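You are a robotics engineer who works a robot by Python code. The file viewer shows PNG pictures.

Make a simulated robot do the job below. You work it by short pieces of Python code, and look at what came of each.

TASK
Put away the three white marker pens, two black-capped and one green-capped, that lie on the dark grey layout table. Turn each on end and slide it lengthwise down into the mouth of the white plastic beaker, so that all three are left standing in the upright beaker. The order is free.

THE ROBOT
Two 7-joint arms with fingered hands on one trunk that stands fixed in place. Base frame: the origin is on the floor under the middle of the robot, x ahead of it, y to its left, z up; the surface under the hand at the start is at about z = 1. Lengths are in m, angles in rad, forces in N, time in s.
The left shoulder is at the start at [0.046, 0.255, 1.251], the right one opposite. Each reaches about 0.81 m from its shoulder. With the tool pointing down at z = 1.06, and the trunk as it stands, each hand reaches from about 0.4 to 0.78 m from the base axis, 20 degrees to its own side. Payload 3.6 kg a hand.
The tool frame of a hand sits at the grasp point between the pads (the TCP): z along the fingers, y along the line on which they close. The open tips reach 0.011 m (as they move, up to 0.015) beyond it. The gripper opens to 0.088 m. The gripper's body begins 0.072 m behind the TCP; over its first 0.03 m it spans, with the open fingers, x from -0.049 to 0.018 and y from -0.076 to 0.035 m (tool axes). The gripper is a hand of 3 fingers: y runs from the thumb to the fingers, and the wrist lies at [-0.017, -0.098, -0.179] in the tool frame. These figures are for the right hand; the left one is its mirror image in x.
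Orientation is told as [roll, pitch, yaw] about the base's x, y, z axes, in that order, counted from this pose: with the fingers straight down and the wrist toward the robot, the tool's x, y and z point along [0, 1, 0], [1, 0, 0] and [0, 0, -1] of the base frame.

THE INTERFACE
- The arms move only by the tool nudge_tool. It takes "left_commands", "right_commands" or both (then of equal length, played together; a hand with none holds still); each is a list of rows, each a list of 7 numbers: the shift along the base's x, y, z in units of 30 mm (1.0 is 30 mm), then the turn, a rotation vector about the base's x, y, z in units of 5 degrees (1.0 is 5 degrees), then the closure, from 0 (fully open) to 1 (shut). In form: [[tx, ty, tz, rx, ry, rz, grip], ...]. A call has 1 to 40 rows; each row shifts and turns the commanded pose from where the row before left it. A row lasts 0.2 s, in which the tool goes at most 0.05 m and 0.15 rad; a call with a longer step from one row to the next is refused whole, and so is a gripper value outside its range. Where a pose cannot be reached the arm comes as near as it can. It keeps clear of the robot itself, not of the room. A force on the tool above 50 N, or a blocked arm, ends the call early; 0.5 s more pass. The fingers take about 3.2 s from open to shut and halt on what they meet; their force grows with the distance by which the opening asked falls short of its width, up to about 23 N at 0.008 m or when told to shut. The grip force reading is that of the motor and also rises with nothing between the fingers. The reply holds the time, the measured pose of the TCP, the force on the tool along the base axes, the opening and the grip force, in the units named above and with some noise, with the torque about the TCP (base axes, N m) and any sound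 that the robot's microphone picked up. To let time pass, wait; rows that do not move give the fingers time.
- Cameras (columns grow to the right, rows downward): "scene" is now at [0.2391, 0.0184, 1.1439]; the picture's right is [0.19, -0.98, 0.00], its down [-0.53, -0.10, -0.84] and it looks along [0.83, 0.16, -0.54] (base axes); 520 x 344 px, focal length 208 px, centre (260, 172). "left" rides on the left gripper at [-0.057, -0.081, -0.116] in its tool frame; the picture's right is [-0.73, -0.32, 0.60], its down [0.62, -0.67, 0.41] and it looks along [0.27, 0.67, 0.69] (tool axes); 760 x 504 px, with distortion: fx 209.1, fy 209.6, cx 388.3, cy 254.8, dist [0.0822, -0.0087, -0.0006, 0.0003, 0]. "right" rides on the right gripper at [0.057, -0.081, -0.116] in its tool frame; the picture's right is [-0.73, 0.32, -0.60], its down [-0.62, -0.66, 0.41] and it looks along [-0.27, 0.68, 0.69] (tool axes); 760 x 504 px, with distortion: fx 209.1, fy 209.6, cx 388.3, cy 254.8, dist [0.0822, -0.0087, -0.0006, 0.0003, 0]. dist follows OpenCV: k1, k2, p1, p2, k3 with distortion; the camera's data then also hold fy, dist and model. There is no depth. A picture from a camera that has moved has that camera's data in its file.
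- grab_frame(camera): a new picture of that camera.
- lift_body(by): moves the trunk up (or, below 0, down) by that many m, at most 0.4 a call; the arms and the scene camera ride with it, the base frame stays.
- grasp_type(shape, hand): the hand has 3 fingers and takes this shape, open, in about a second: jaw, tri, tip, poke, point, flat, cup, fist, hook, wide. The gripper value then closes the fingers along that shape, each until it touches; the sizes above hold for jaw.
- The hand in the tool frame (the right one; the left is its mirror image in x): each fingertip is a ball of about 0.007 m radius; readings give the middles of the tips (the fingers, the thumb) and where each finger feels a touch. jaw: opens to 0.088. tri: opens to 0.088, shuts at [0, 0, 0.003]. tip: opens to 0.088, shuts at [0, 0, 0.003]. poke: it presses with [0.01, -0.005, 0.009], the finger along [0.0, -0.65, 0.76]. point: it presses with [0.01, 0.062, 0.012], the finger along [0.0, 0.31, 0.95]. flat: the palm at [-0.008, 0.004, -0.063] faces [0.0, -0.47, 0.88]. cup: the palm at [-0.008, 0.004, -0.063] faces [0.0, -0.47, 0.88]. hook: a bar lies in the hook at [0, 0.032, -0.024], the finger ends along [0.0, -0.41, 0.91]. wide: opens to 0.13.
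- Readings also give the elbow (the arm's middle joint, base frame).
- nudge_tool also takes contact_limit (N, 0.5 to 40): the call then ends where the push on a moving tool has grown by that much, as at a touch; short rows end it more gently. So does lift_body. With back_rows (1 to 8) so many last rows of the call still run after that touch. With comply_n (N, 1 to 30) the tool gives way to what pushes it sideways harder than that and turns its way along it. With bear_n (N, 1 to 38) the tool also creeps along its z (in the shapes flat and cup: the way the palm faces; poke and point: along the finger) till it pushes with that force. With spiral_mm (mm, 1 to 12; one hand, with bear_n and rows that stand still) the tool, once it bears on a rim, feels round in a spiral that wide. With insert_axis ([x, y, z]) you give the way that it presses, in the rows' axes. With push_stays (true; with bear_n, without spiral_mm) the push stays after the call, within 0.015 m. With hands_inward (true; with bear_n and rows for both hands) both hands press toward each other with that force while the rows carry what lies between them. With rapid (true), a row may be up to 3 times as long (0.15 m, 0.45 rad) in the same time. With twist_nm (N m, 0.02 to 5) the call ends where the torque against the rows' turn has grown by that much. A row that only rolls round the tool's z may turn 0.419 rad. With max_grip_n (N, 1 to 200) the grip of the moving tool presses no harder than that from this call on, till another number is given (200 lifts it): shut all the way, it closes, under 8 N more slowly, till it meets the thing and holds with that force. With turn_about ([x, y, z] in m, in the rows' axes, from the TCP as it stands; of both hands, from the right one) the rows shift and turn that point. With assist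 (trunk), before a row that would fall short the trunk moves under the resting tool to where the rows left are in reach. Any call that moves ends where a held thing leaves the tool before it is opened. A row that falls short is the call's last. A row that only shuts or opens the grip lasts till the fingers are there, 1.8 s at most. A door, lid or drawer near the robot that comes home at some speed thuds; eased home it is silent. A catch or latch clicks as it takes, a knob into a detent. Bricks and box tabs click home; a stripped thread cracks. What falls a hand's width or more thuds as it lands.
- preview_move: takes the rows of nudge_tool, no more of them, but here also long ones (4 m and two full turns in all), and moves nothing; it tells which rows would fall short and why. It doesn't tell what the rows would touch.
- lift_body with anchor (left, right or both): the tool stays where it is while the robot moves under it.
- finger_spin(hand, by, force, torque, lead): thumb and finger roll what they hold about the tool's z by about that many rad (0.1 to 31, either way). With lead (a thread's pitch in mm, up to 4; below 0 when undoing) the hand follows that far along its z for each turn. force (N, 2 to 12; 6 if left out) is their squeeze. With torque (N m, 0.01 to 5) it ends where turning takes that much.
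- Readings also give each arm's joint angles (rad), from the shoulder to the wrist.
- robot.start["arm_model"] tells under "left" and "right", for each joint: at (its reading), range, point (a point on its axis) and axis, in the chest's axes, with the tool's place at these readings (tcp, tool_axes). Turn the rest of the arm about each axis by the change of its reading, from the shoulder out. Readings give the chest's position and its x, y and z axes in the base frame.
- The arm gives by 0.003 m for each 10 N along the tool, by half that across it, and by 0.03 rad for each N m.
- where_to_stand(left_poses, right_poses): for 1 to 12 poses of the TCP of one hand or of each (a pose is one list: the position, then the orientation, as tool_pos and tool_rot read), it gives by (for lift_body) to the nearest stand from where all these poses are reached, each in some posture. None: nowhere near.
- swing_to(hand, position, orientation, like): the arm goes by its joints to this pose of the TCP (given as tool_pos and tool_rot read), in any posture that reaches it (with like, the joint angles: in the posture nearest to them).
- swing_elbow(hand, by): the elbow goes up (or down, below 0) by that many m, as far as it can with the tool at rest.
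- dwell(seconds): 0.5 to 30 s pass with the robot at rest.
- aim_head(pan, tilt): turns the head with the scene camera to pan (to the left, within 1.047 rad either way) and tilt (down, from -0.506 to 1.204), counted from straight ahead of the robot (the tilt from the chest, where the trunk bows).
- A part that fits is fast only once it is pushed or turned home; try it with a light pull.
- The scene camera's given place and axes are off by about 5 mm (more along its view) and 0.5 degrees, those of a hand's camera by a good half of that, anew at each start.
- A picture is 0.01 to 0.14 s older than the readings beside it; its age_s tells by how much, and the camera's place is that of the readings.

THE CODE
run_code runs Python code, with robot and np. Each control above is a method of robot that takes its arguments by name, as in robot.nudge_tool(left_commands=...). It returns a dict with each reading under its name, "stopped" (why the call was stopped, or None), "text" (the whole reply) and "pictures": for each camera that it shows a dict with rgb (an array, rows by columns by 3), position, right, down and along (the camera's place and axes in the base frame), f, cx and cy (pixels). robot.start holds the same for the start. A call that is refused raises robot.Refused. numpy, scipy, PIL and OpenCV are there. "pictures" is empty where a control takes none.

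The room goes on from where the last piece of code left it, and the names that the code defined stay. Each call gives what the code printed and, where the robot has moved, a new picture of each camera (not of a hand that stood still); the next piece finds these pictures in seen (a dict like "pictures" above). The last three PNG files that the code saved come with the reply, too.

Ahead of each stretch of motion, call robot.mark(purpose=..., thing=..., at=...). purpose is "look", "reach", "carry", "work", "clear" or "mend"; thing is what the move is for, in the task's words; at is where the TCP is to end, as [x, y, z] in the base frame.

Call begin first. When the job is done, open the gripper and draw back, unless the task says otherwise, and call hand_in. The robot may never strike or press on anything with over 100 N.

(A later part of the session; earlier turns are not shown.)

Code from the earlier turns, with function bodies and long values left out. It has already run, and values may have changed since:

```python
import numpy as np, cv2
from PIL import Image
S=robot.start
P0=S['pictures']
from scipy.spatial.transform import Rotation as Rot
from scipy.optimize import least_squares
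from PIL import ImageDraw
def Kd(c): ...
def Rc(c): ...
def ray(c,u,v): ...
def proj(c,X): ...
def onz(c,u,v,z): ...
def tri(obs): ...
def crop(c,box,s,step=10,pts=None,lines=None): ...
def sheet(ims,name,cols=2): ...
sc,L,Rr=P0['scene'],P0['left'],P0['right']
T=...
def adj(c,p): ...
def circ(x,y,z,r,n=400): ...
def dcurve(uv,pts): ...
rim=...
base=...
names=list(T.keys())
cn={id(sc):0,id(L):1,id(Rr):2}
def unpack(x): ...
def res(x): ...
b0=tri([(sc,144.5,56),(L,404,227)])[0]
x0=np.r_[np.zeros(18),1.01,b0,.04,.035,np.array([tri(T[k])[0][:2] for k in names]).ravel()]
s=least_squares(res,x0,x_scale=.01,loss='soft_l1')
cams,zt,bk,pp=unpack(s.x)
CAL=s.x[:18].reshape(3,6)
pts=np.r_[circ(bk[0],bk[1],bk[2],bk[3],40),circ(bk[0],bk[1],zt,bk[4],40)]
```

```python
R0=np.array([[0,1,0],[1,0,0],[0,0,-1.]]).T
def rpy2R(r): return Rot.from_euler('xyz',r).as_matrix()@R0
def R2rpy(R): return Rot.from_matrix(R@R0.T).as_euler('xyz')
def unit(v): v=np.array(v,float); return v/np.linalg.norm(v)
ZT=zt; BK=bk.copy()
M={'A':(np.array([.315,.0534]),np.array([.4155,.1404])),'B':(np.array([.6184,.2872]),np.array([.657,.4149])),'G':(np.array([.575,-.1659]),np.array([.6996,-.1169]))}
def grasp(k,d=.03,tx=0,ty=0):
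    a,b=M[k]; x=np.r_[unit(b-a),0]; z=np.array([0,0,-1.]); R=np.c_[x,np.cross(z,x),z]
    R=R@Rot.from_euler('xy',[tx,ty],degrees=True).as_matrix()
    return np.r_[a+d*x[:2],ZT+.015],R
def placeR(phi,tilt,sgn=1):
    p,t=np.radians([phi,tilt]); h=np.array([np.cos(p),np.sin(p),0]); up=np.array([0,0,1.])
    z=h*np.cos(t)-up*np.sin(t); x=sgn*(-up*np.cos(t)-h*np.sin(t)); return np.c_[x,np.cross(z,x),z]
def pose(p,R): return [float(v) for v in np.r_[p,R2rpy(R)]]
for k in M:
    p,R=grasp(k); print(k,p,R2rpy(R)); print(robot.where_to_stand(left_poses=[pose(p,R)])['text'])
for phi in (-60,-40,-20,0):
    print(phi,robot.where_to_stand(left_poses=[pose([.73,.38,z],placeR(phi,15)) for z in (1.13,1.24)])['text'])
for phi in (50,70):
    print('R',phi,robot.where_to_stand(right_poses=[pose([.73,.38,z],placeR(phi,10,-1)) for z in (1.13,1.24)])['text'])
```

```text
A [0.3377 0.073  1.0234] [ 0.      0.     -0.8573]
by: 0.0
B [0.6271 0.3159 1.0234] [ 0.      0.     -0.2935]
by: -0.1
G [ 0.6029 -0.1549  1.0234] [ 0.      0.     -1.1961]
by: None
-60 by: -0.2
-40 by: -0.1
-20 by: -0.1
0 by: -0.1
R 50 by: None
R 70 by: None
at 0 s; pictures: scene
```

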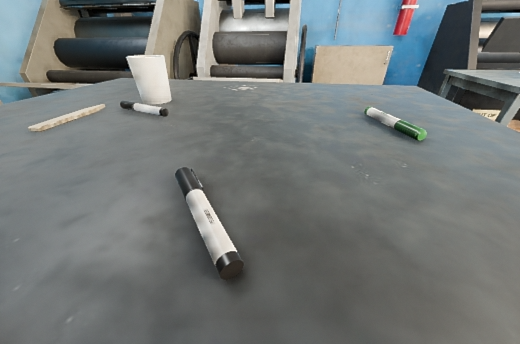

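```python
AM=S['arm_model']
def rodr(a,t):
    K=np.array([[0,-a[2],a[1]],[a[2],0,-a[0]],[-a[1],a[0],0]]); return np.eye(3)+np.sin(t)*K+(1-np.cos(t))*K@K
AMn={h:{k:np.array(v,float) for k,v in AM[h].items()} for h in AM}
def chest(r): return np.array(r['chest position']),np.array(r['chest axes']).T
CH=chest(S)
def fk(h,q,ch=None):
    m=AMn[h]; t,R=(ch or CH); t=t.copy();R=R.copy();pts=[];axs=[]
    for i in range(7):
        p=m['point'][i];a=unit(m['axis'][i]); pts.append(R@p+t);axs.append(R@a)
        Q=rodr(a,q[i]-m['at'][i]); t=t+R@(p-Q@p); R=R@Q
    return R@m['tcp']+t,R@m['tool_axes'].T,np.array(pts),np.array(axs)
def ik(h,p,R,q0,ch=None,it=80,mar=0.02):
    q=np.array(q0,float);lo,hi=AMn[h]['range'].T;lo=lo+mar;hi=hi-mar;q=np.clip(q,lo,hi)
    for _ in range(it):
        P,Q,pts,axs=fk(h,q,ch)
        e=np.r_[p-P,.2*Rot.from_matrix(R@Q.T).as_rotvec()]
        if np.linalg.norm(e)<2e-4:break
        J=np.r_[np.cross(axs,P-pts).T,.2*axs.T]
        for _2 in range(2):
            dq=J.T@np.linalg.solve(J@J.T+4e-4*np.eye(6),e)
            bl=((q<=lo+1e-9)&(dq<0))|((q>=hi-1e-9)&(dq>0))
            if not bl.any():break
            J[:,bl]=0
        q=np.clip(q+dq*min(1,.4/(np.abs(dq).max()+1e-12)),lo,hi)
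    return q,np.linalg.norm(e),pts
qL=np.array(S['left_joint angles']);qR=np.array(S['right_joint angles'])
P,Q,pts,axs=fk('left',qL);print(P,Q,pts,np.linalg.norm(np.diff(pts,axis=0),axis=1))
for e in (.035,.2,.3,.4,.6,.8,1.,2.5):
    q=qL.copy();q[3]=e;pts=fk('left',q)[2];print(e,np.linalg.norm(pts[5]-pts[1]))
for k in M:
    p,R=grasp(k);q,e,pts=ik('left',p,R,qL);print(k,q,round(e,4),pts[3],pts[5])
for phi in (-60,-40,-20,0):
  for z in (1.13,1.24):
    q,e,pts=ik('left',np.array([.73,.38,z]),placeR(phi,15),qL);print(phi,z,q,round(e,4),pts[3],pts[5])
```

```text
[0.4188 0.3662 1.3513] [[ 0.0016  1.0001  0.0021]
 [ 1.     -0.0016  0.0025]
 [ 0.0025  0.0021 -1.0001]] [[0.0464 0.1852 1.2508]
 [0.0464 0.2533 1.2508]
 [0.0918 0.3348 1.2576]
 [0.2113 0.5156 1.2974]
 [0.2579 0.4882 1.3775]
 [0.3206 0.3827 1.5301]
 [0.3538 0.3828 1.4863]] [0.0681 0.0936 0.2204 0.0966 0.1958 0.055 ]
0.035 0.6008760166446018
0.2 0.6027723240006762
0.3 0.601928998969887
0.4 0.5995836327454676
0.6 0.5904140204500735
0.8 0.5753554055263341
1.0 0.5545589040868862
2.5 0.24552415470969186
A [ 1.0466  0.7013 -1.1673  2.4375  0.8486 -1.4054  0.7024] 0.0001 [0.2652 0.434  1.1179] [0.2862 0.158  1.2023]
B [ 1.1856  0.7817 -0.9716  1.3464  1.1029 -1.1106  0.1558] 0.0 [0.2681 0.4559 1.1615] [0.5382 0.3602 1.2023]
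G [ 1.5387 -0.3814 -1.5652  0.2968  1.8711 -0.9006 -0.6474] 0.0146 [0.3237 0.11   1.2235] [ 0.565  -0.0481  1.1999]
-60 1.13 [ 1.0607  0.6735 -0.5241  0.8844  1.7282 -0.6015  0.4793] 0.0002 [0.2723 0.4364 1.134 ] [0.5565 0.4843 1.1602]
-60 1.24 [ 1.2454  0.7041 -0.5283  0.9491  1.5106 -0.7437  0.7677] 0.0001 [0.2846 0.444  1.1796] [0.5565 0.4844 1.2702]
-40 1.13 [ 0.9472  0.7452 -0.6207  1.2531  0.5835 -0.4518  1.7854] 0.0001 [0.2473 0.4523 1.1158] [0.5313 0.419  1.1602]
-40 1.24 [ 1.1527  0.7719 -0.6218  1.3018  0.7087 -0.6746  1.7127] 0.0 [0.2658 0.4587 1.1621] [0.5314 0.4189 1.2701]
-20 1.13 [ 0.9264  0.6473 -0.631   1.3737 -0.0696 -0.8263  2.3747] 0.0001 [0.2583 0.4276 1.0994] [0.53   0.3486 1.1602]
-20 1.24 [ 1.1545  0.6905 -0.675   1.4204  0.1442 -0.9936  2.2295] 0.0001 [0.2803 0.4379 1.1539] [0.5299 0.3486 1.2701]
0 1.13 [ 1.0349  0.5213 -0.7757  1.2865 -0.317  -1.212   2.637 ] 0.0 [0.2895 0.3909 1.1088] [0.5528 0.2821 1.1601]
0 1.24 [ 1.2416  0.5472 -0.7886  1.3348 -0.1525 -1.3347  2.4707] 0.0 [0.3101 0.3979 1.1629] [0.5528 0.2821 1.2701]
at 0 s; pictures: none, as the robot has not moved
```

```python
def cur(r,h): return np.array(r[h+'_tool_pos']),rpy2R(r[h+'_tool_rot'])
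def row(a,b,g): return [float(v) for v in np.r_[(b[0]-a[0])/.03,Rot.from_matrix(b[1]@a[1].T).as_rotvec()/np.radians(5),g]]
def rows(ps,g): 
    g=np.broadcast_to(g,len(ps)-1); return [row(ps[i],ps[i+1],g[i]) for i in range(len(ps)-1)]
def up(a,d): return (a[0]+[0,0,d],a[1])
cL=cur(S,'left');cR=cur(S,'right')
for k in 'BAG':
    g=grasp(k);pl=(np.array([.73,.38,1.13]),placeR(-40,12))
    r=robot.preview_move(left_commands=rows([cL,up(g,.12),g,up(g,.2),up(pl,.12),pl],.5)); print(k,r['text'],'\n')
print(r.keys())
```

```text
B every row is in reach
left fingertips at the last pose, as now bent (base frame): [[0.765, 0.415, 1.139], [0.762, 0.418, 1.12], [0.697, 0.339, 1.13]] 

A every row is in reach
left fingertips at the last pose, as now bent (base frame): [[0.765, 0.415, 1.139], [0.762, 0.418, 1.12], [0.697, 0.339, 1.13]] 

G left hand would fall short: row 1, 2, 3, 4 (row 1: the arm would meet the other arm; short by 0.035 m and 0.07 rad; another posture of the arm reaches the last pose; with assist the robot looks for a place from which the rows are in reach)
left fingertips at the last pose, as now bent (base frame): [[0.765, 0.415, 1.139], [0.762, 0.418, 1.12], [0.697, 0.339, 1.13]] 

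dict_keys(['stopped', 'text', 'left hand would fall short', 'left fingertips at the last pose, as now bent (base frame)', 'pictures'])
at 0 s; pictures: scene
```

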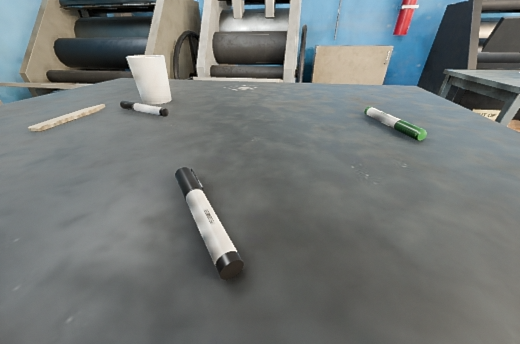

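```python
park=(np.array([.46,-.40,1.30]),rpy2R([0,0,0]))
for tx,ty in [(0,0),(0,8),(0,12),(0,16),(-5,8),(-5,12),(-8,12),(-8,16),(-10,20)]:
    g=grasp('G',.027,tx,ty);pl=(np.array([.73,.38,1.13]),placeR(-40,12))
    q,e,pts=ik('left',*g,qL)
    mid=(np.array([.62,.25,1.2]),placeR(-50,20))
    r=robot.preview_move(left_commands=rows([cL,up(pl,.1),mid,up(g,.08),g,up(g,.1),up(pl,.12),pl],.5),right_commands=rows([cR]+[park]*7,0)); print(tx,ty,q,round(e,4),pts[5],r['text'].split('\n')[0],'\n')
```

```text
0 0 [ 1.5389 -0.3814 -1.5653  0.3043  1.8666 -0.9027 -0.6387] 0.0133 [ 0.5638 -0.0499  1.2001] left hand would fall short: row 3, 4, 5 (row 3: joint 2 at its end (1 is at the shoulder); short by 0.019 m and 0.087 rad; another posture of the arm reaches the last pose; with assist the robot looks for a place from which the rows are in reach) 

0 8 [ 1.5336 -0.3814 -1.5315  0.3708  1.6672 -0.8667 -0.5682] 0.0033 [ 0.5529 -0.0655  1.2022] left hand would fall short: row 4, 5 (row 4: joint 2 at its end (1 is at the shoulder); short by 0.02 m and 0.0 rad; another posture of the arm reaches the last pose; with assist the robot looks for a place from which the rows are in reach) 

0 12 [ 1.4472 -0.3703 -1.2114  0.4619  1.2124 -0.9276 -0.5053] 0.0001 [ 0.5447 -0.0725  1.2019] every row is in reach 

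0 16 [ 1.4314 -0.3213 -1.2673  0.5976  1.1278 -0.9143 -0.3999] 0.0001 [ 0.5333 -0.0771  1.2   ] every row is in reach 

-5 8 [ 1.4106 -0.3065 -1.1763  0.5361  1.283  -0.8936 -0.5343] 0.0002 [ 0.552  -0.0533  1.1938] every row is in reach 

-5 12 [ 1.3993 -0.2658 -1.2291  0.6506  1.2044 -0.8701 -0.4442] 0.0 [ 0.5411 -0.0577  1.1929] every row is in reach 

-8 12 [ 1.3768 -0.2191 -1.2371  0.7275  1.2097 -0.8264 -0.4291] 0.0001 [ 0.539  -0.0491  1.1869] every row is in reach 

-8 16 [ 1.3761 -0.1943 -1.2836  0.8037  1.1298 -0.803  -0.3546] 0.0001 [ 0.5285 -0.0532  1.1852] every row is in reach 

-10 20 [ 1.368  -0.1512 -1.3321  0.9002  1.05   -0.7497 -0.2804] 0.0 [ 0.5174 -0.0516  1.1787] every row is in reach
at 0 s; pictures: scene
```

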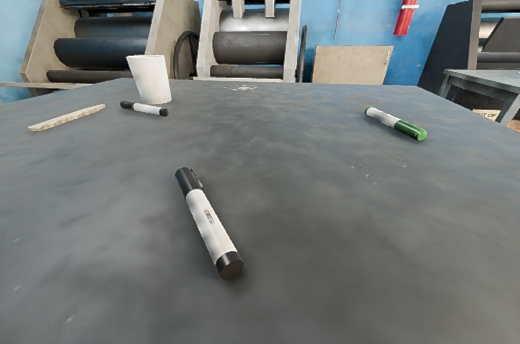

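```python
from scipy.spatial.transform import Slerp
from scipy.ndimage import gaussian_filter1d
def path(wps,v=.035,w=.11,blend=.7,acc=2.5):
    P=np.array([a[0] for a in wps]);Q=Rot.from_matrix([a[1] for a in wps])
    d=np.maximum(np.linalg.norm(np.diff(P,axis=0),axis=1)/v,(Q[1:]*Q[:-1].inv()).magnitude()/w)+1e-6
    s=np.r_[0,np.cumsum(d)];N=600;u=np.linspace(0,s[-1],N)
    X=np.array([np.interp(u,s,P[:,i]) for i in range(3)]).T;q=Slerp(s,Q)(np.clip(u,0,s[-1])).as_quat()
    for i in range(1,N):
        if q[i]@q[i-1]<0:q[i]*=-1
    Y=np.c_[X,q]
    if len(wps)>2 and blend:
        Z=np.r_[2*Y[0]-Y[:0:-1],Y,2*Y[-1]-Y[-2::-1]]; Y=gaussian_filter1d(Z,blend/s[-1]*N,axis=0)[N-1:2*N-1]
    n=int(np.ceil(s[-1]+acc));t=(np.arange(n)+.5);vel=np.minimum(1,np.minimum(t,n-t)/acc);f=np.cumsum(vel)/vel.sum()
    Y=np.array([np.interp(f*s[-1],u,Y[:,i]) for i in range(7)]).T
    return [wps[0]]+[(y[:3],Rot.from_quat(y[3:]).as_matrix()) for y in Y]
CMD={'left':cL,'right':cR}
def show(r,h='left'):
    for k in ['stopped','clock']+[h+'_'+a for a in ('tool_pos','tool_rot','contact_force','moment','width','grip_force','fingertips','joint angles','elbow')]+['chest position']: print(k,r.get(k))
    for k in r:
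        if k not in S: print(k,r[k])
def go(wps,g,hold=0,pk={},quiet=False,**kw):
    global last
    ps=path([CMD['left']]+wps,**pk); ps+= [ps[-1]]*hold
    rs=rows(ps,g(len(ps)-1) if callable(g) else g)
    t=robot.preview_move(left_commands=rs)['text']
    if 'every row is in reach' not in t: raise RuntimeError(t)
    last=robot.nudge_tool(left_commands=rs,**kw)
    CMD['left']=ps[-1] if not last['stopped'] else cur(last,'left')
    print('rows',len(rs),'aim',ps[-1][0],R2rpy(ps[-1][1]))
    if not quiet or last['stopped']: show(last)
    return last
gB=grasp('B',.03,0,8)
robot.mark(purpose='reach',thing='black-capped marker pen beside the beaker',at=gB[0].tolist())
r=go([(gB[0]+[-.025,-.005,.13],gB[1]),up(gB,.045)],lambda n:np.minimum(.5,np.arange(1,n+1)*.06))
```

```text
rows 13 aim [0.6271 0.3159 1.0684] [ 0.1396  0.     -0.2935]
stopped None
clock 3.7
left_tool_pos [0.6257, 0.3129, 1.0717]
left_tool_rot [0.139, -0.002, -0.291]
left_contact_force [-0.6, -0.6, 0.0]
left_moment [0.03, 0.0, -0.01]
left_width 0.0443
left_grip_force 0.0
left_fingertips [[-0.01, 0.0295, 0.0035], [0.0091, 0.0285, 0.0033], [0.0007, -0.0309, 0.0032]]
left_joint angles [1.347, 0.812, -1.107, 1.463, 1.037, -1.203, 0.264]
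left_elbow [0.2728, 0.4643, 1.1964]
chest position [0.0308, -0.0003, 1.2514]
left joints allow a turn about the tool's z of [1.222, -2.269]
at 4 s; pictures: scene, left
```

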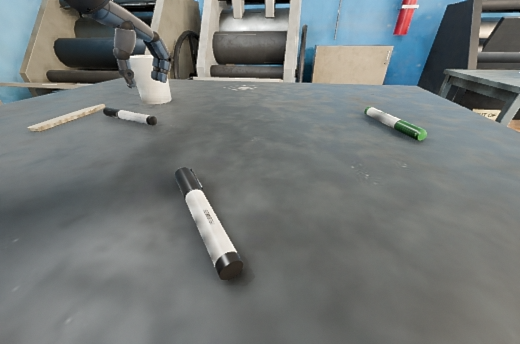

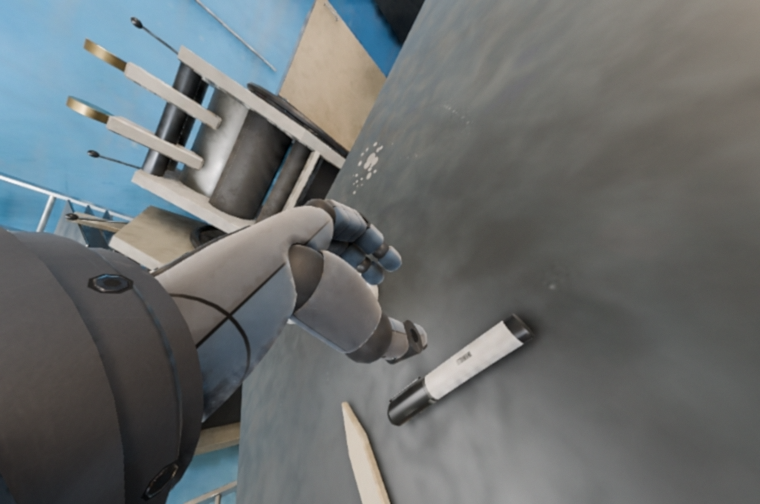

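```python
P1=dict(seen)
r=robot.grab_frame(camera='left');P1b=r['pictures']['left'];print(r['text'])
r=robot.grab_frame(camera='scene');P1s=r['pictures']['scene']
sheet([crop(P1['left'],(370,290,550,440),4,20),crop(P1b,(370,290,550,440),4,20),crop(P1['scene'],(80,40,190,135),6),crop(P1s,(80,40,190,135),6)],'a.png')
for c in (P1['left'],P1b,P1['scene']): print(c['position'],c['along'])
```

```text
taken
[0.5276 0.2657 1.1788] [ 0.7516  0.1524 -0.6419]
[0.5276 0.2657 1.1788] [ 0.7516  0.1524 -0.6419]
[0.2395 0.0182 1.1439] [ 0.8262  0.158  -0.5407]
at 4 s; pictures: a.png
```

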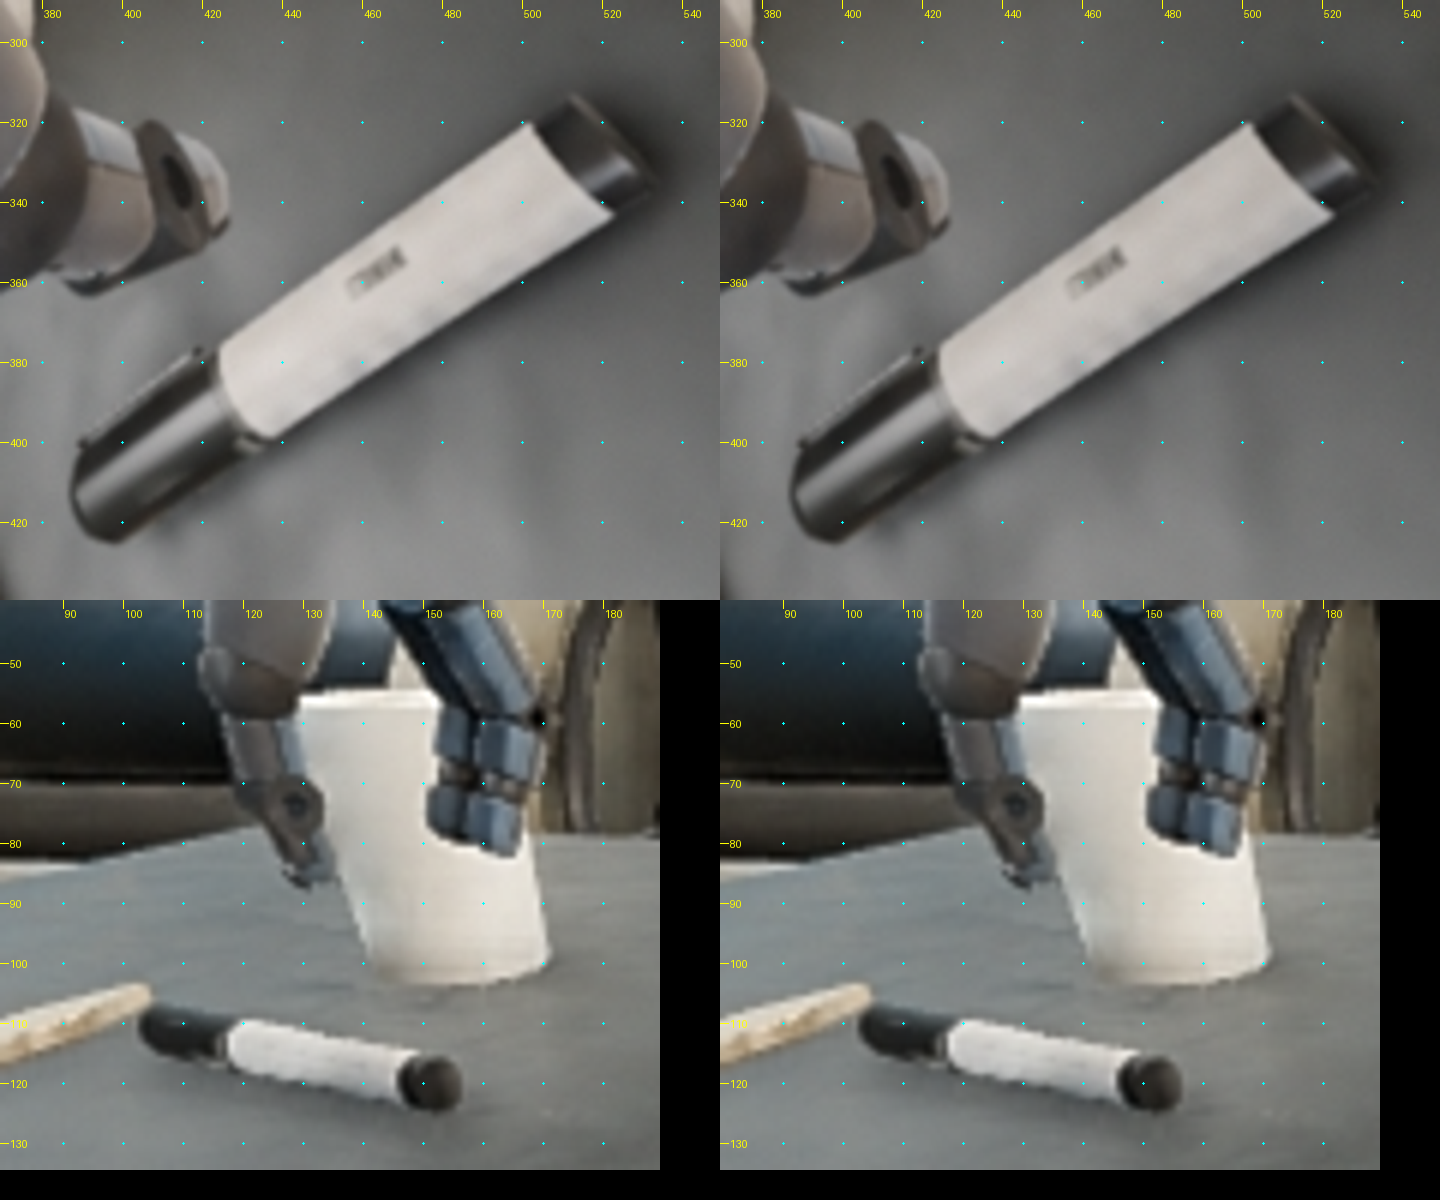

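```python
def C(c,k): return adj(c,CAL[{'scene':0,'left':1,'right':2}[k]])
r=robot.dwell(seconds=.5);show(r)
P2={k:robot.grab_frame(camera=k)['pictures'][k] for k in ('left','scene','right')}
for nm,f in (('raw',lambda c,k:c),('cal',C)):
    l,s_=f(P1['left'],'left'),f(P1['scene'],'scene')
    print(nm,'tail',tri([(l,523,325.5),(s_,152.3,120)]),'cap',tri([(l,394,414),(s_,106.5,110.5)]),'splash',tri([(l,371,160),(f(Rr,'right'),273,147),(f(L,'left'),443.3,170.5)]))
sheet([crop(P1['left'],(370,290,550,440),4,20),crop(P2['left'],(370,290,550,440),4,20),crop(P0['right'],(280,280,400,390),5),crop(P2['right'],(280,280,400,390),5)],'a.png')
```

```text
stopped None
clock 4.2
left_tool_pos [0.6268, 0.3125, 1.0721]
left_tool_rot [0.139, -0.002, -0.291]
left_contact_force [-0.6, 0.1, 0.6]
left_moment [-0.01, -0.02, 0.02]
left_width 0.0443
left_grip_force 0.1
left_fingertips [[-0.01, 0.0295, 0.0035], [0.0091, 0.0285, 0.0033], [0.0007, -0.0309, 0.0032]]
left_joint angles [1.347, 0.81, -1.107, 1.459, 1.037, -1.201, 0.262]
left_elbow [0.2718, 0.4627, 1.1961]
chest position [0.0295, 0.0009, 1.2507]
left_mean force [-0.27, -0.21, -0.01]
right_mean force [0.01, -0.15, -0.47]
raw tail (array([0.5682, 0.2802, 1.0181]), [0.0013, 0.0013]) cap (array([0.6004, 0.4031, 1.0187]), [0.0032, 0.0032]) splash (array([0.9081, 0.1998, 1.0135]), [0.0052, 0.0044, 0.0017])
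cal tail (array([0.5672, 0.2797, 1.0183]), [0.0001, 0.0001]) cap (array([0.5992, 0.4023, 1.02  ]), [0.0013, 0.0013]) splash (array([0.9122, 0.1991, 1.0098]), [0.0029, 0.0021, 0.0011])
at 4 s; pictures: scene, a.png
```

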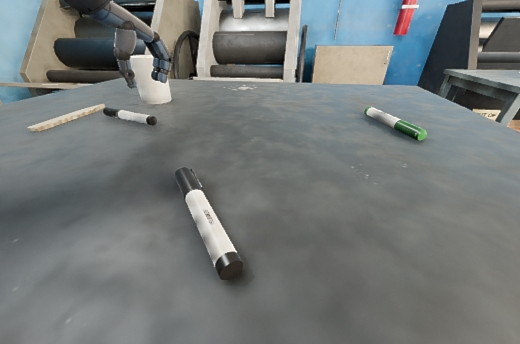

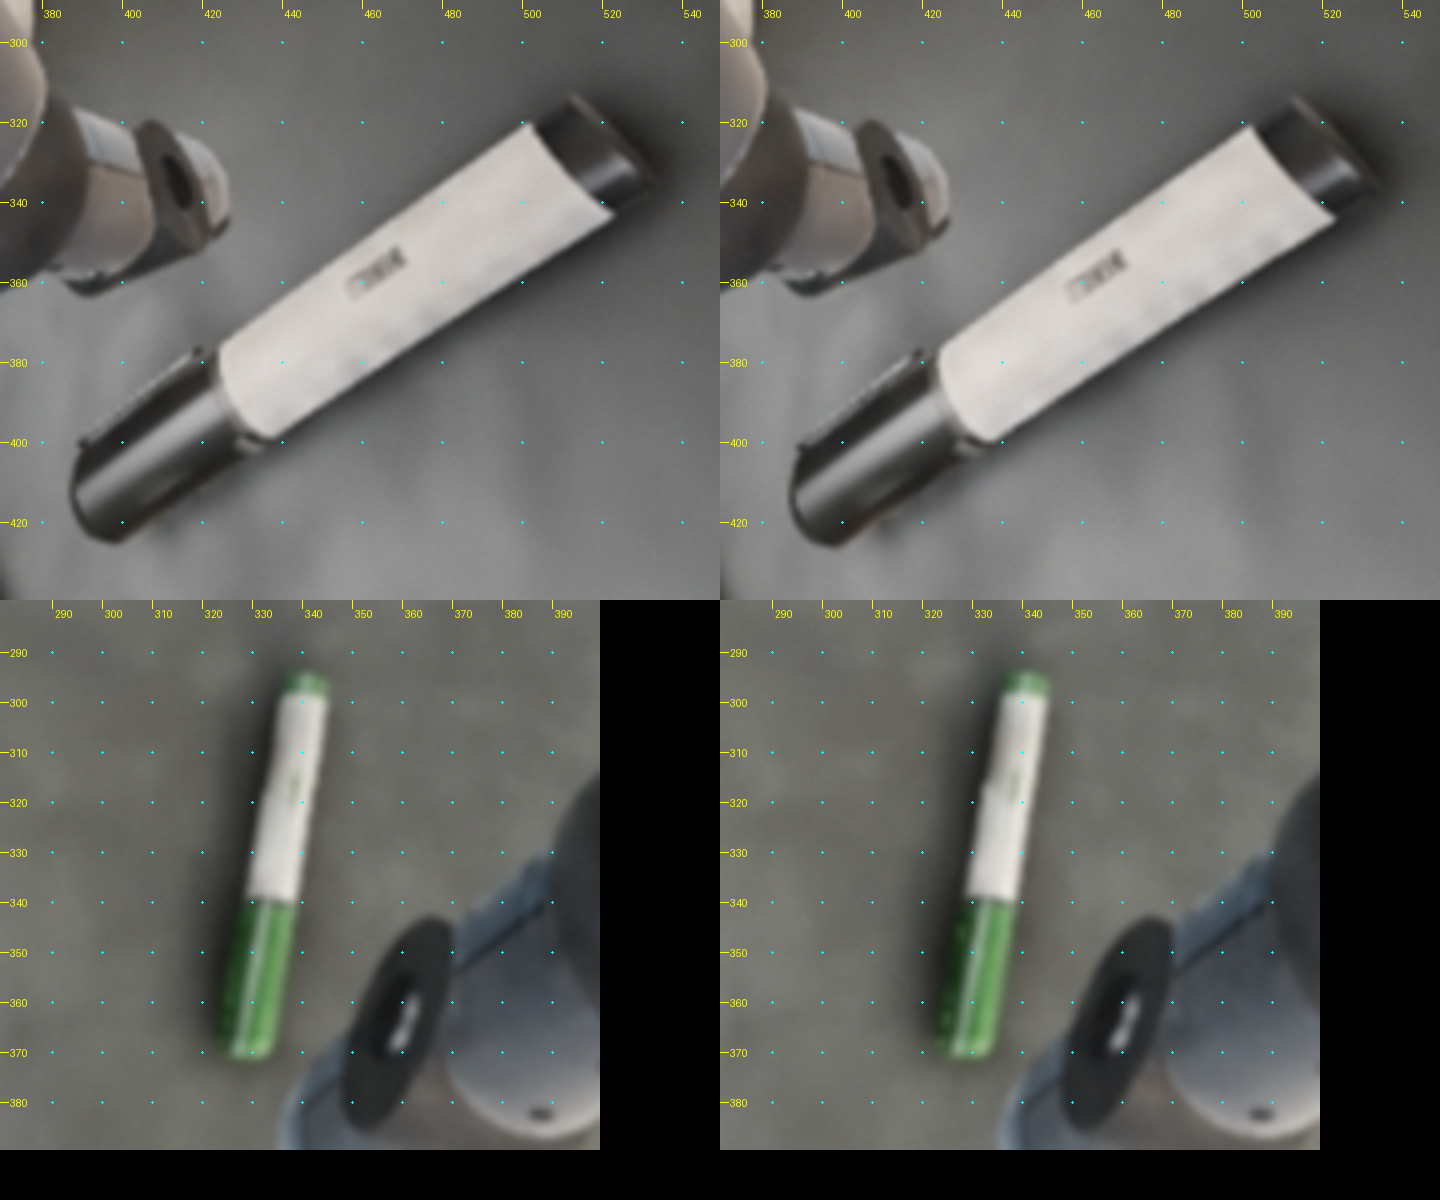

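```python
def axis_pt(c,e1,e2,z):
    o,r1=ray(c,*e1);_,r2=ray(c,*e2);r=unit(r1+r2);return o+r*(z-o[2])/r[2]
def fit_cyl(c,e1,e2,z):
    # e1,e2: two points on each silhouette edge
    o=np.array(c['position']);n=[unit(np.cross(ray(c,*e[0])[1],ray(c,*e[1])[1])) for e in (e1,e2)]
    a=axis_pt(c,e1[0],e2[0],z);b=axis_pt(c,e1[1],e2[1],z)
    return a,b,abs(n[0]@((a+b)/2-o))+abs(n[1]@((a+b)/2-o))
for c in (P2['left'],C(P2['left'],'left'),C(P1['left'],'left')):
    print(c['position'],fit_cyl(c,[(502,321),(424,377)],[(523,344),(438,400)],1.018),onz(c,523.5,326,1.018),onz(c,394.5,413,1.018))
c=C(P2['left'],'left');p,R=cur(r,'left');tips=p+np.array(r['left_fingertips'])@R.T
print(tips)
sheet([crop(c,(340,220,460,370),5,pts=tips),crop(C(P2['scene'],'scene'),(100,40,190,135),7,pts=tips)],'a.png')
```

```text
[0.5276 0.2653 1.1778] (array([0.5712, 0.2861, 1.018 ]), array([0.5903, 0.3577, 1.018 ]), np.float64(0.01608649100648088)) [0.5686 0.2787 1.018 ] [0.6021 0.3984 1.018 ]
[0.5256 0.2652 1.1797] (array([0.5695, 0.2866, 1.018 ]), array([0.5886, 0.3591, 1.018 ]), np.float64(0.016276748669655783)) [0.5669 0.2791 1.018 ] [0.6005 0.4004 1.018 ]
[0.5256 0.2656 1.1807] (array([0.5697, 0.2872, 1.018 ]), array([0.589 , 0.3603, 1.018 ]), np.float64(0.016378527199927686)) [0.5671 0.2797 1.018 ] [0.6009 0.4018 1.018 ]
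[[0.6524 0.295  1.0673]
 [0.6568 0.3134 1.0701]
 [0.5975 0.3225 1.069 ]]
at 4 s; pictures: a.png
```

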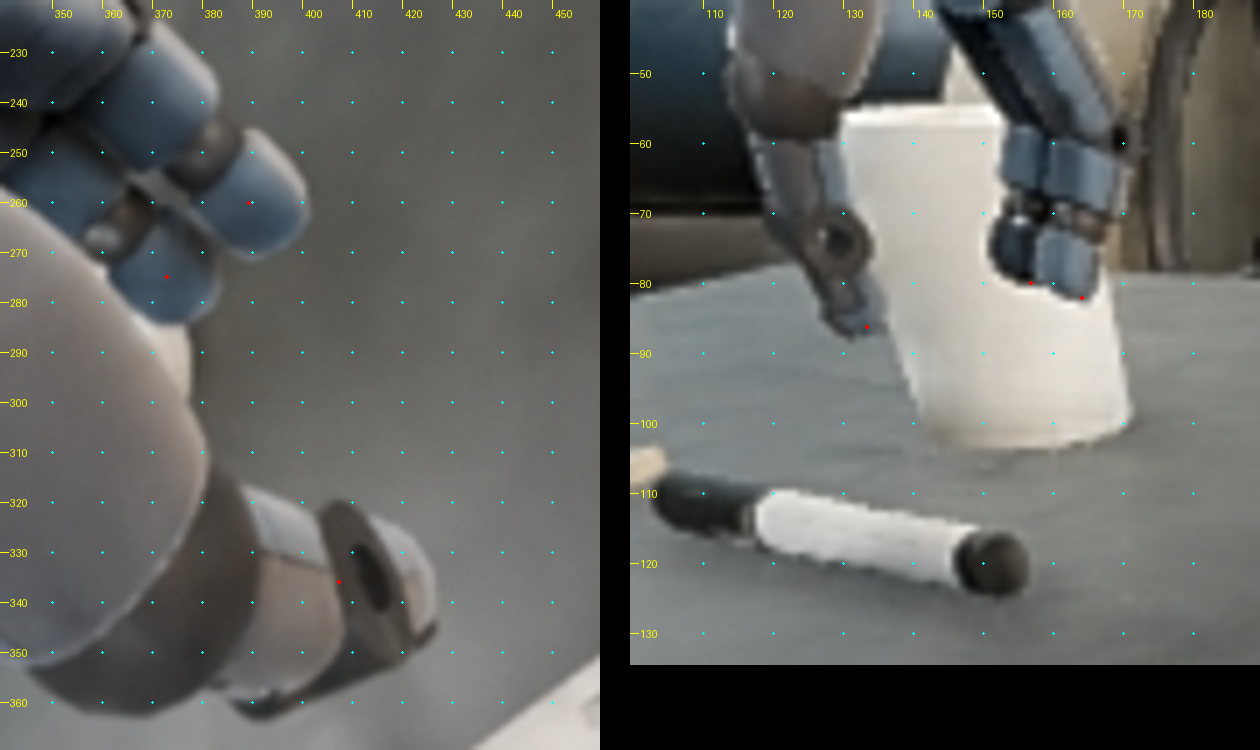

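```python
def avg(k,n=6):
    fs=[robot.grab_frame(camera=k)['pictures'][k] for _ in range(n)]
    c=dict(fs[0]);c['rgb']=np.mean([f['rgb'] for f in fs],0).round().astype(np.uint8);c['position']=np.mean([f['position'] for f in fs],0);return c
L1=dict(P2['left']);L1['position']=(P1['left']['position']+P2['left']['position'])/2
sheet([crop(L,(415,150,465,195),14,5),crop(L1,(342,135,402,200),10,5),crop(Rr,(238,112,303,168),11,5),crop(sc,(215,70,270,105),13,5)],'a.png')
def ortho(c,z,box=(.25,1.05,-.35,.6),res=.001):
    xs=np.arange(box[1],box[0],-res);ys=np.arange(box[3],box[2],-res);X,Y=np.meshgrid(xs,ys,indexing='ij')
    W=np.c_[X.ravel(),Y.ravel(),np.full(X.size,z)];V=(W-c['position'])@Rc(c).T;K,d=Kd(c)
    x=V[:,0]/V[:,2];y=V[:,1]/V[:,2];r2=x*x+y*y;f=1+d[0]*r2+d[1]*r2*r2
    u=K[0,0]*(x*f+2*d[2]*x*y+d[3]*(r2+2*x*x))+K[0,2];v=K[1,1]*(y*f+d[2]*(r2+2*y*y)+2*d[3]*x*y)+K[1,2]
    u[(V[:,2]<.01)|(r2>6)]=-9
    return cv2.remap(c['rgb'],u.reshape(X.shape).astype('f4'),v.reshape(X.shape).astype('f4'),cv2.INTER_CUBIC)
sheet([Image.fromarray(ortho(c,1.005,res=.0012)) for c in (L,L1,Rr,sc)],'b.png')
```

```text
at 4 s; pictures: a.png, b.png
```

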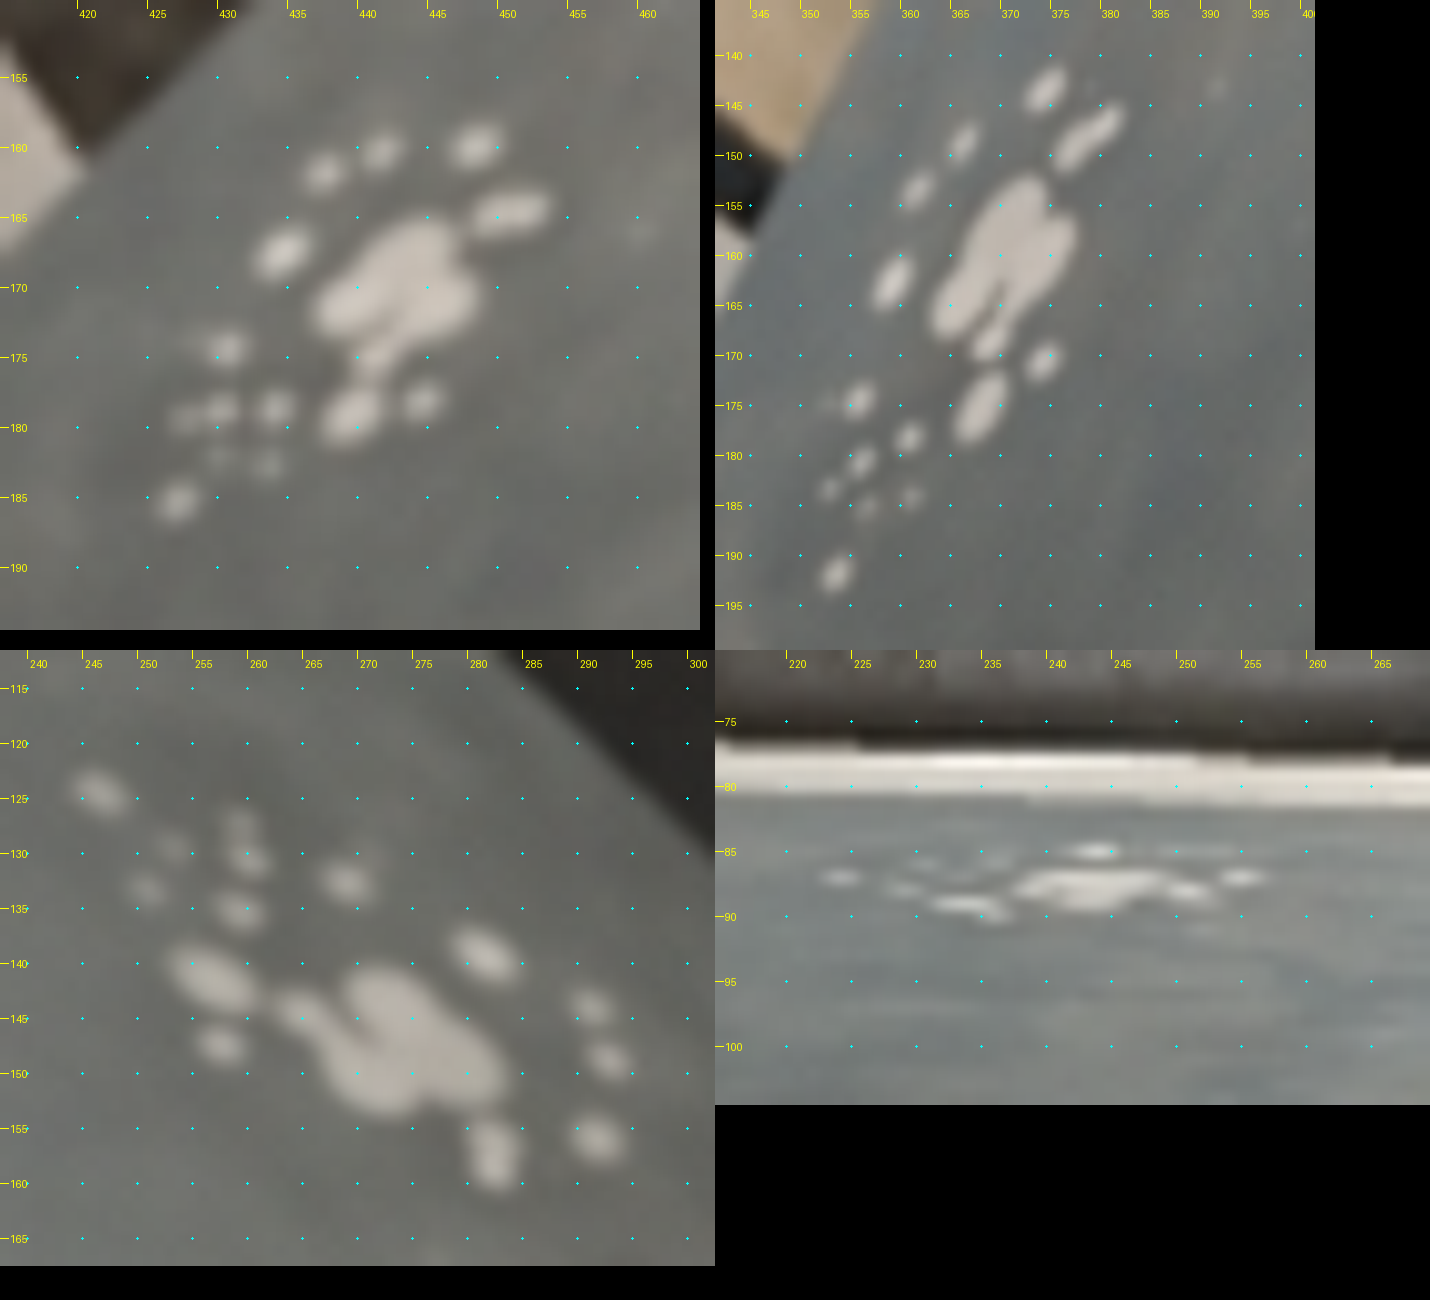

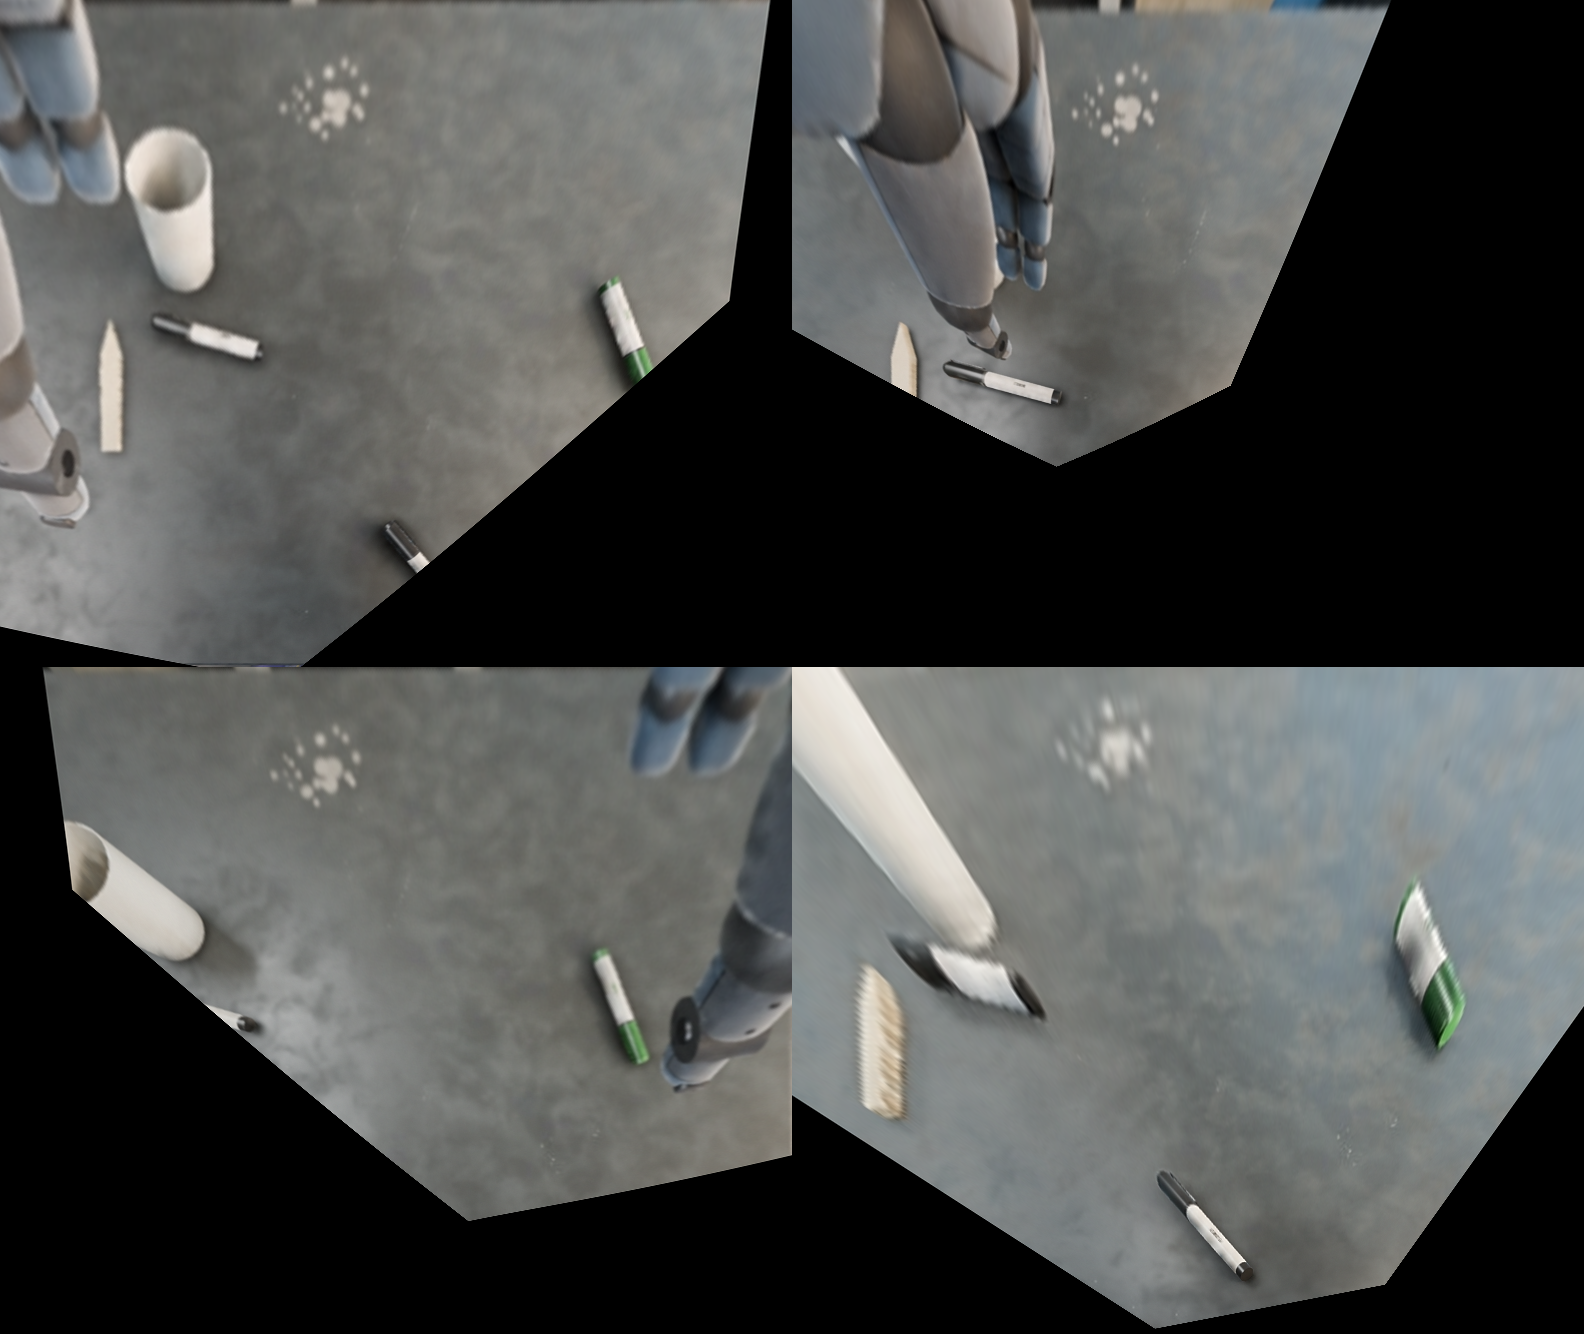

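```python
BOX=(.25,1.03,-.33,.6)
def bp(c,z,res):
    im=ortho(c,z,BOX,res).astype('f4').mean(2);m=(im>5);g=np.log(im+10)
    return cv2.GaussianBlur(g,(0,0),1.6)-cv2.GaussianBlur(g,(0,0),7),cv2.erode(m.astype('u1'),np.ones((25,25)))
def matches(ca,cb,z=1.003,res=.001,h=30,s=22,thr=.72):
    A,ma=bp(ca,z,res);B,mb=bp(cb,z,res);out=[]
    for i in range(h+s,A.shape[0]-h-s,40):
        for j in range(h+s,A.shape[1]-h-s,40):
            if not(ma[i-h:i+h,j-h:j+h].all() and mb[i-h:i+h,j-h:j+h].all()):continue
            t=A[i-h:i+h+1,j-h:j+h+1];X=np.array([BOX[1]-i*res,BOX[3]-j*res,z])
            if np.abs(t).max()>.09 and np.linalg.norm(X[:2]-[.92,.2])>.06:continue
            n=cv2.matchTemplate(B[i-h-s:i+h+s+1,j-h-s:j+h+s+1],t,cv2.TM_CCOEFF_NORMED);a,b=np.unravel_index(n.argmax(),n.shape)
            if n.max()<thr or min(a,b)==0 or max(a,b)==2*s:continue
            da=.5*(n[a-1,b]-n[a+1,b])/(n[a-1,b]-2*n[a,b]+n[a+1,b]);db=.5*(n[a,b-1]-n[a,b+1])/(n[a,b-1]-2*n[a,b]+n[a,b+1])
            Y=X-[(a+da-s)*res,(b+db-s)*res,0];out.append(np.r_[proj(ca,X)[0],proj(cb,Y)[0]])
    return np.array(out).reshape(-1,4)
V={'s':(sc,0),'L':(L,1),'R':(Rr,2),'L1':(L1,1)}
MT={(a,b):matches(V[a][0],V[b][0]) for a,b in [('L1','L'),('R','L'),('L1','R'),('L','s'),('R','s'),('L1','s')]}
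print({k:len(v) for k,v in MT.items()})
def onzv(c,uv,z):
    K,d=Kd(c);p=cv2.undistortPointsIter(np.array(uv,float)[:,None].copy(),K,d,None,None,(3,50,1e-9))[:,0]
    r=np.c_[p,np.ones(len(p))]@Rc(c);return c['position']+r*((z-c['position'][2])/r[:,2])[:,None]
T2={k:[({id(sc):'s',id(L):'L',id(Rr):'R'}[id(c)],u,v) for c,u,v in T[k]] for k in T if k!='splash'}
T2['B2_tail']=[('L1',523,326.3),('s',152.3,120)]
T2['B2_cap']=[('L1',396.5,412),('s',106.5,110.7)]
T2['B2_mid']=[('L1',431,388.5),('s',120.5,113.3)]
tips1=tips+[-.0005,.0002,-.0002]
TIPS=[('s',tips1,[(162.5,78.7),(154.3,76.8),(132.3,83.5)],.6),('L1',tips1[:2],[(390,260.5),(372.5,273.5)],1.5)]
RIM={'s':rim['scene'],'L':rim['left'],'R':rim['right']};BASE={'s':base['scene'],'L':base['left'],'R':base['right']}
def bundle():
    vn=list(V);nm=list(T2);nv=len(vn)
    def un(x):
        e=x[24:24+6*nv].reshape(-1,6)
        return {k:adj(V[k][0],x[6*V[k][1]:6*V[k][1]+6]+e[i]) for i,k in enumerate(vn)},x[18],x[19:24],e,x[24+6*nv:].reshape(-1,2)
    def res(x):
        cs,zt,bk,e,pp=un(x);r=[]
        for i in range(3):
            s=1 if i==0 else .6
            r+=list(x[6*i:6*i+3]/(np.array([.003,.003,.005])*s))+list(x[6*i+3:6*i+6]/(.007*s))
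        r+=list((e/[.0007,.0007,.0007,.0015,.0015,.0015]).ravel())
        for n,k in enumerate(nm):
            for c,u,v in T2[k]: r+=list((proj(cs[c],[*pp[n],zt+.009])[0]-[u,v])/(0.8 if c=='s' or abs(u-388)<200 else 1.8))
        for k in RIM: r+=list(dcurve(proj(cs[k],circ(*bk[:4],120)),RIM[k])/(1.5 if k=='R' else .8))
        for k in BASE: r+=list(dcurve(proj(cs[k],circ(bk[0],bk[1],zt,bk[4],120)),BASE[k])/(1.5 if k=='R' else .8))
        for (a,b),m in MT.items():
            if len(m): r+=list((proj(cs[b],onzv(cs[a],m[:,:2],zt))-m[:,2:]).ravel()/.7)
        for k,X,uv,w in TIPS: r+=list((proj(cs[k],X)-uv).ravel()/w)
        return np.array(r)
    x0=np.r_[CAL.ravel(),ZT,BK,np.zeros(6*nv),np.array([onz(V[T2[k][0][0]][0],*T2[k][0][1:],ZT+.009)[:2] for k in nm]).ravel()]
    s=least_squares(res,x0,x_scale=.01,loss='soft_l1',max_nfev=40);cs,zt,bk,e,pp=un(s.x)
    sd=np.sqrt(np.diag(np.linalg.inv(s.jac.T@s.jac)))
    print(s.cost,len(s.fun),'\n',s.x[:18].reshape(3,6),'\nzt',zt,sd[18],'bk',bk,sd[19:24],'\n',e,dict(zip(nm,pp)),s.fun[-10:])
    return s.x[:18].reshape(3,6),cs,zt,bk,dict(zip(nm,pp))
CAL,cs,ZT,BK,PP=bundle()
print(fit_cyl(cs['L1'],[(502,321),(424,377)],[(523,344),(438,400)],ZT+.009),onz(cs['s'],231,269.3,ZT+.009))
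```

```text
{('L1', 'L'): 48, ('R', 'L'): 94, ('L1', 'R'): 34, ('L', 's'): 47, ('R', 's'): 25, ('L1', 's'): 7}
28.641575828961322 650 
 [[ 0.0003  0.0048  0.0032  0.0046 -0.0018 -0.0067]
 [-0.0006  0.0003 -0.0021  0.0056 -0.0016  0.0001]
 [ 0.0004  0.0022  0.0075  0.0039 -0.0002 -0.0001]] 
zt 1.0014226669787825 0.0009207355028203402 bk [0.7339 0.3821 1.1024 0.0406 0.0353] [0.0018 0.0013 0.0012 0.0006 0.0008] 
 [[ 0.      0.0001  0.0001  0.0002 -0.0001 -0.0002]
 [ 0.0002  0.0002  0.0001  0.0003  0.0005 -0.0007]
 [ 0.0001  0.0002  0.0002  0.0004 -0.     -0.    ]
 [-0.0003 -0.0002 -0.0002  0.0001 -0.0007  0.0007]] {'g_tail': array([ 0.7024, -0.1204]), 'g_cap': array([ 0.5765, -0.1698]), 'g_mid': array([ 0.6222, -0.1516]), 'A_cap': array([0.4149, 0.139 ]), 'A_mid': array([0.379 , 0.1081]), 'B_tail': array([0.6205, 0.2876]), 'B_cap': array([0.6596, 0.4166]), 'B_mid': array([0.6461, 0.3733]), 'B2_tail': array([0.569 , 0.2808]), 'B2_cap': array([0.6031, 0.4055]), 'B2_mid': array([0.5914, 0.3646])} [ 0.4552  0.4958  1.9585  0.1572 -0.8657 -1.3784  0.2046 -0.2303  0.8762  0.9369]
(array([0.5716, 0.2882, 1.0104]), array([0.5916, 0.3644, 1.0104]), np.float64(0.017086581296253223)) [0.314  0.0519 1.0104]
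at 4 s; pictures: none, as the robot has not moved
```

```python
M={'A':(np.array([.314,.0519]),np.array([.4149,.139])),'B':(np.array([.5696,.2806]),np.array([.6030,.4079])),'G':(np.array([.5765,-.1698]),np.array([.7024,-.1204]))}
CMD['left']=(np.array([.6263,.3127,1.0719]),rpy2R([.139,-.002,-.291]))
gB=grasp('B',.029,0,6);print(gB[0])
robot.mark(purpose='reach',thing='black-capped marker pen beside the beaker',at=gB[0].tolist())
r=go([(gB[0]+[.002,0,.035],gB[1]),gB],.55,pk=dict(v=.018,blend=.6,acc=2))
sheet([crop(seen['left'],(300,190,500,390),4,20),crop(seen['scene'],(80,40,190,135),7)],'a.png') if False else None
```

```text
[0.577  0.3087 1.0164]
rows 7 aim [0.577  0.3087 1.0164] [ 0.1047 -0.     -0.2566]
stopped None
clock 5.9
left_tool_pos [0.5764, 0.3104, 1.0141]
left_tool_rot [0.106, 0.004, -0.259]
left_contact_force [-0.6, 0.6, -1.0]
left_moment [-0.01, 0.01, -0.03]
left_width 0.039
left_grip_force 0.1
left_fingertips [[-0.01, 0.0274, 0.0041], [0.0099, 0.0272, 0.0042], [-0.0001, -0.0281, 0.0015]]
left_joint angles [1.182, 0.935, -1.11, 1.693, 0.951, -1.138, 0.445]
left_elbow [0.2357, 0.4902, 1.1733]
chest position [0.0293, 0.001, 1.2507]
left joints allow a turn about the tool's z of [1.745, -2.793]
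at 6 s; pictures: scene, left
```

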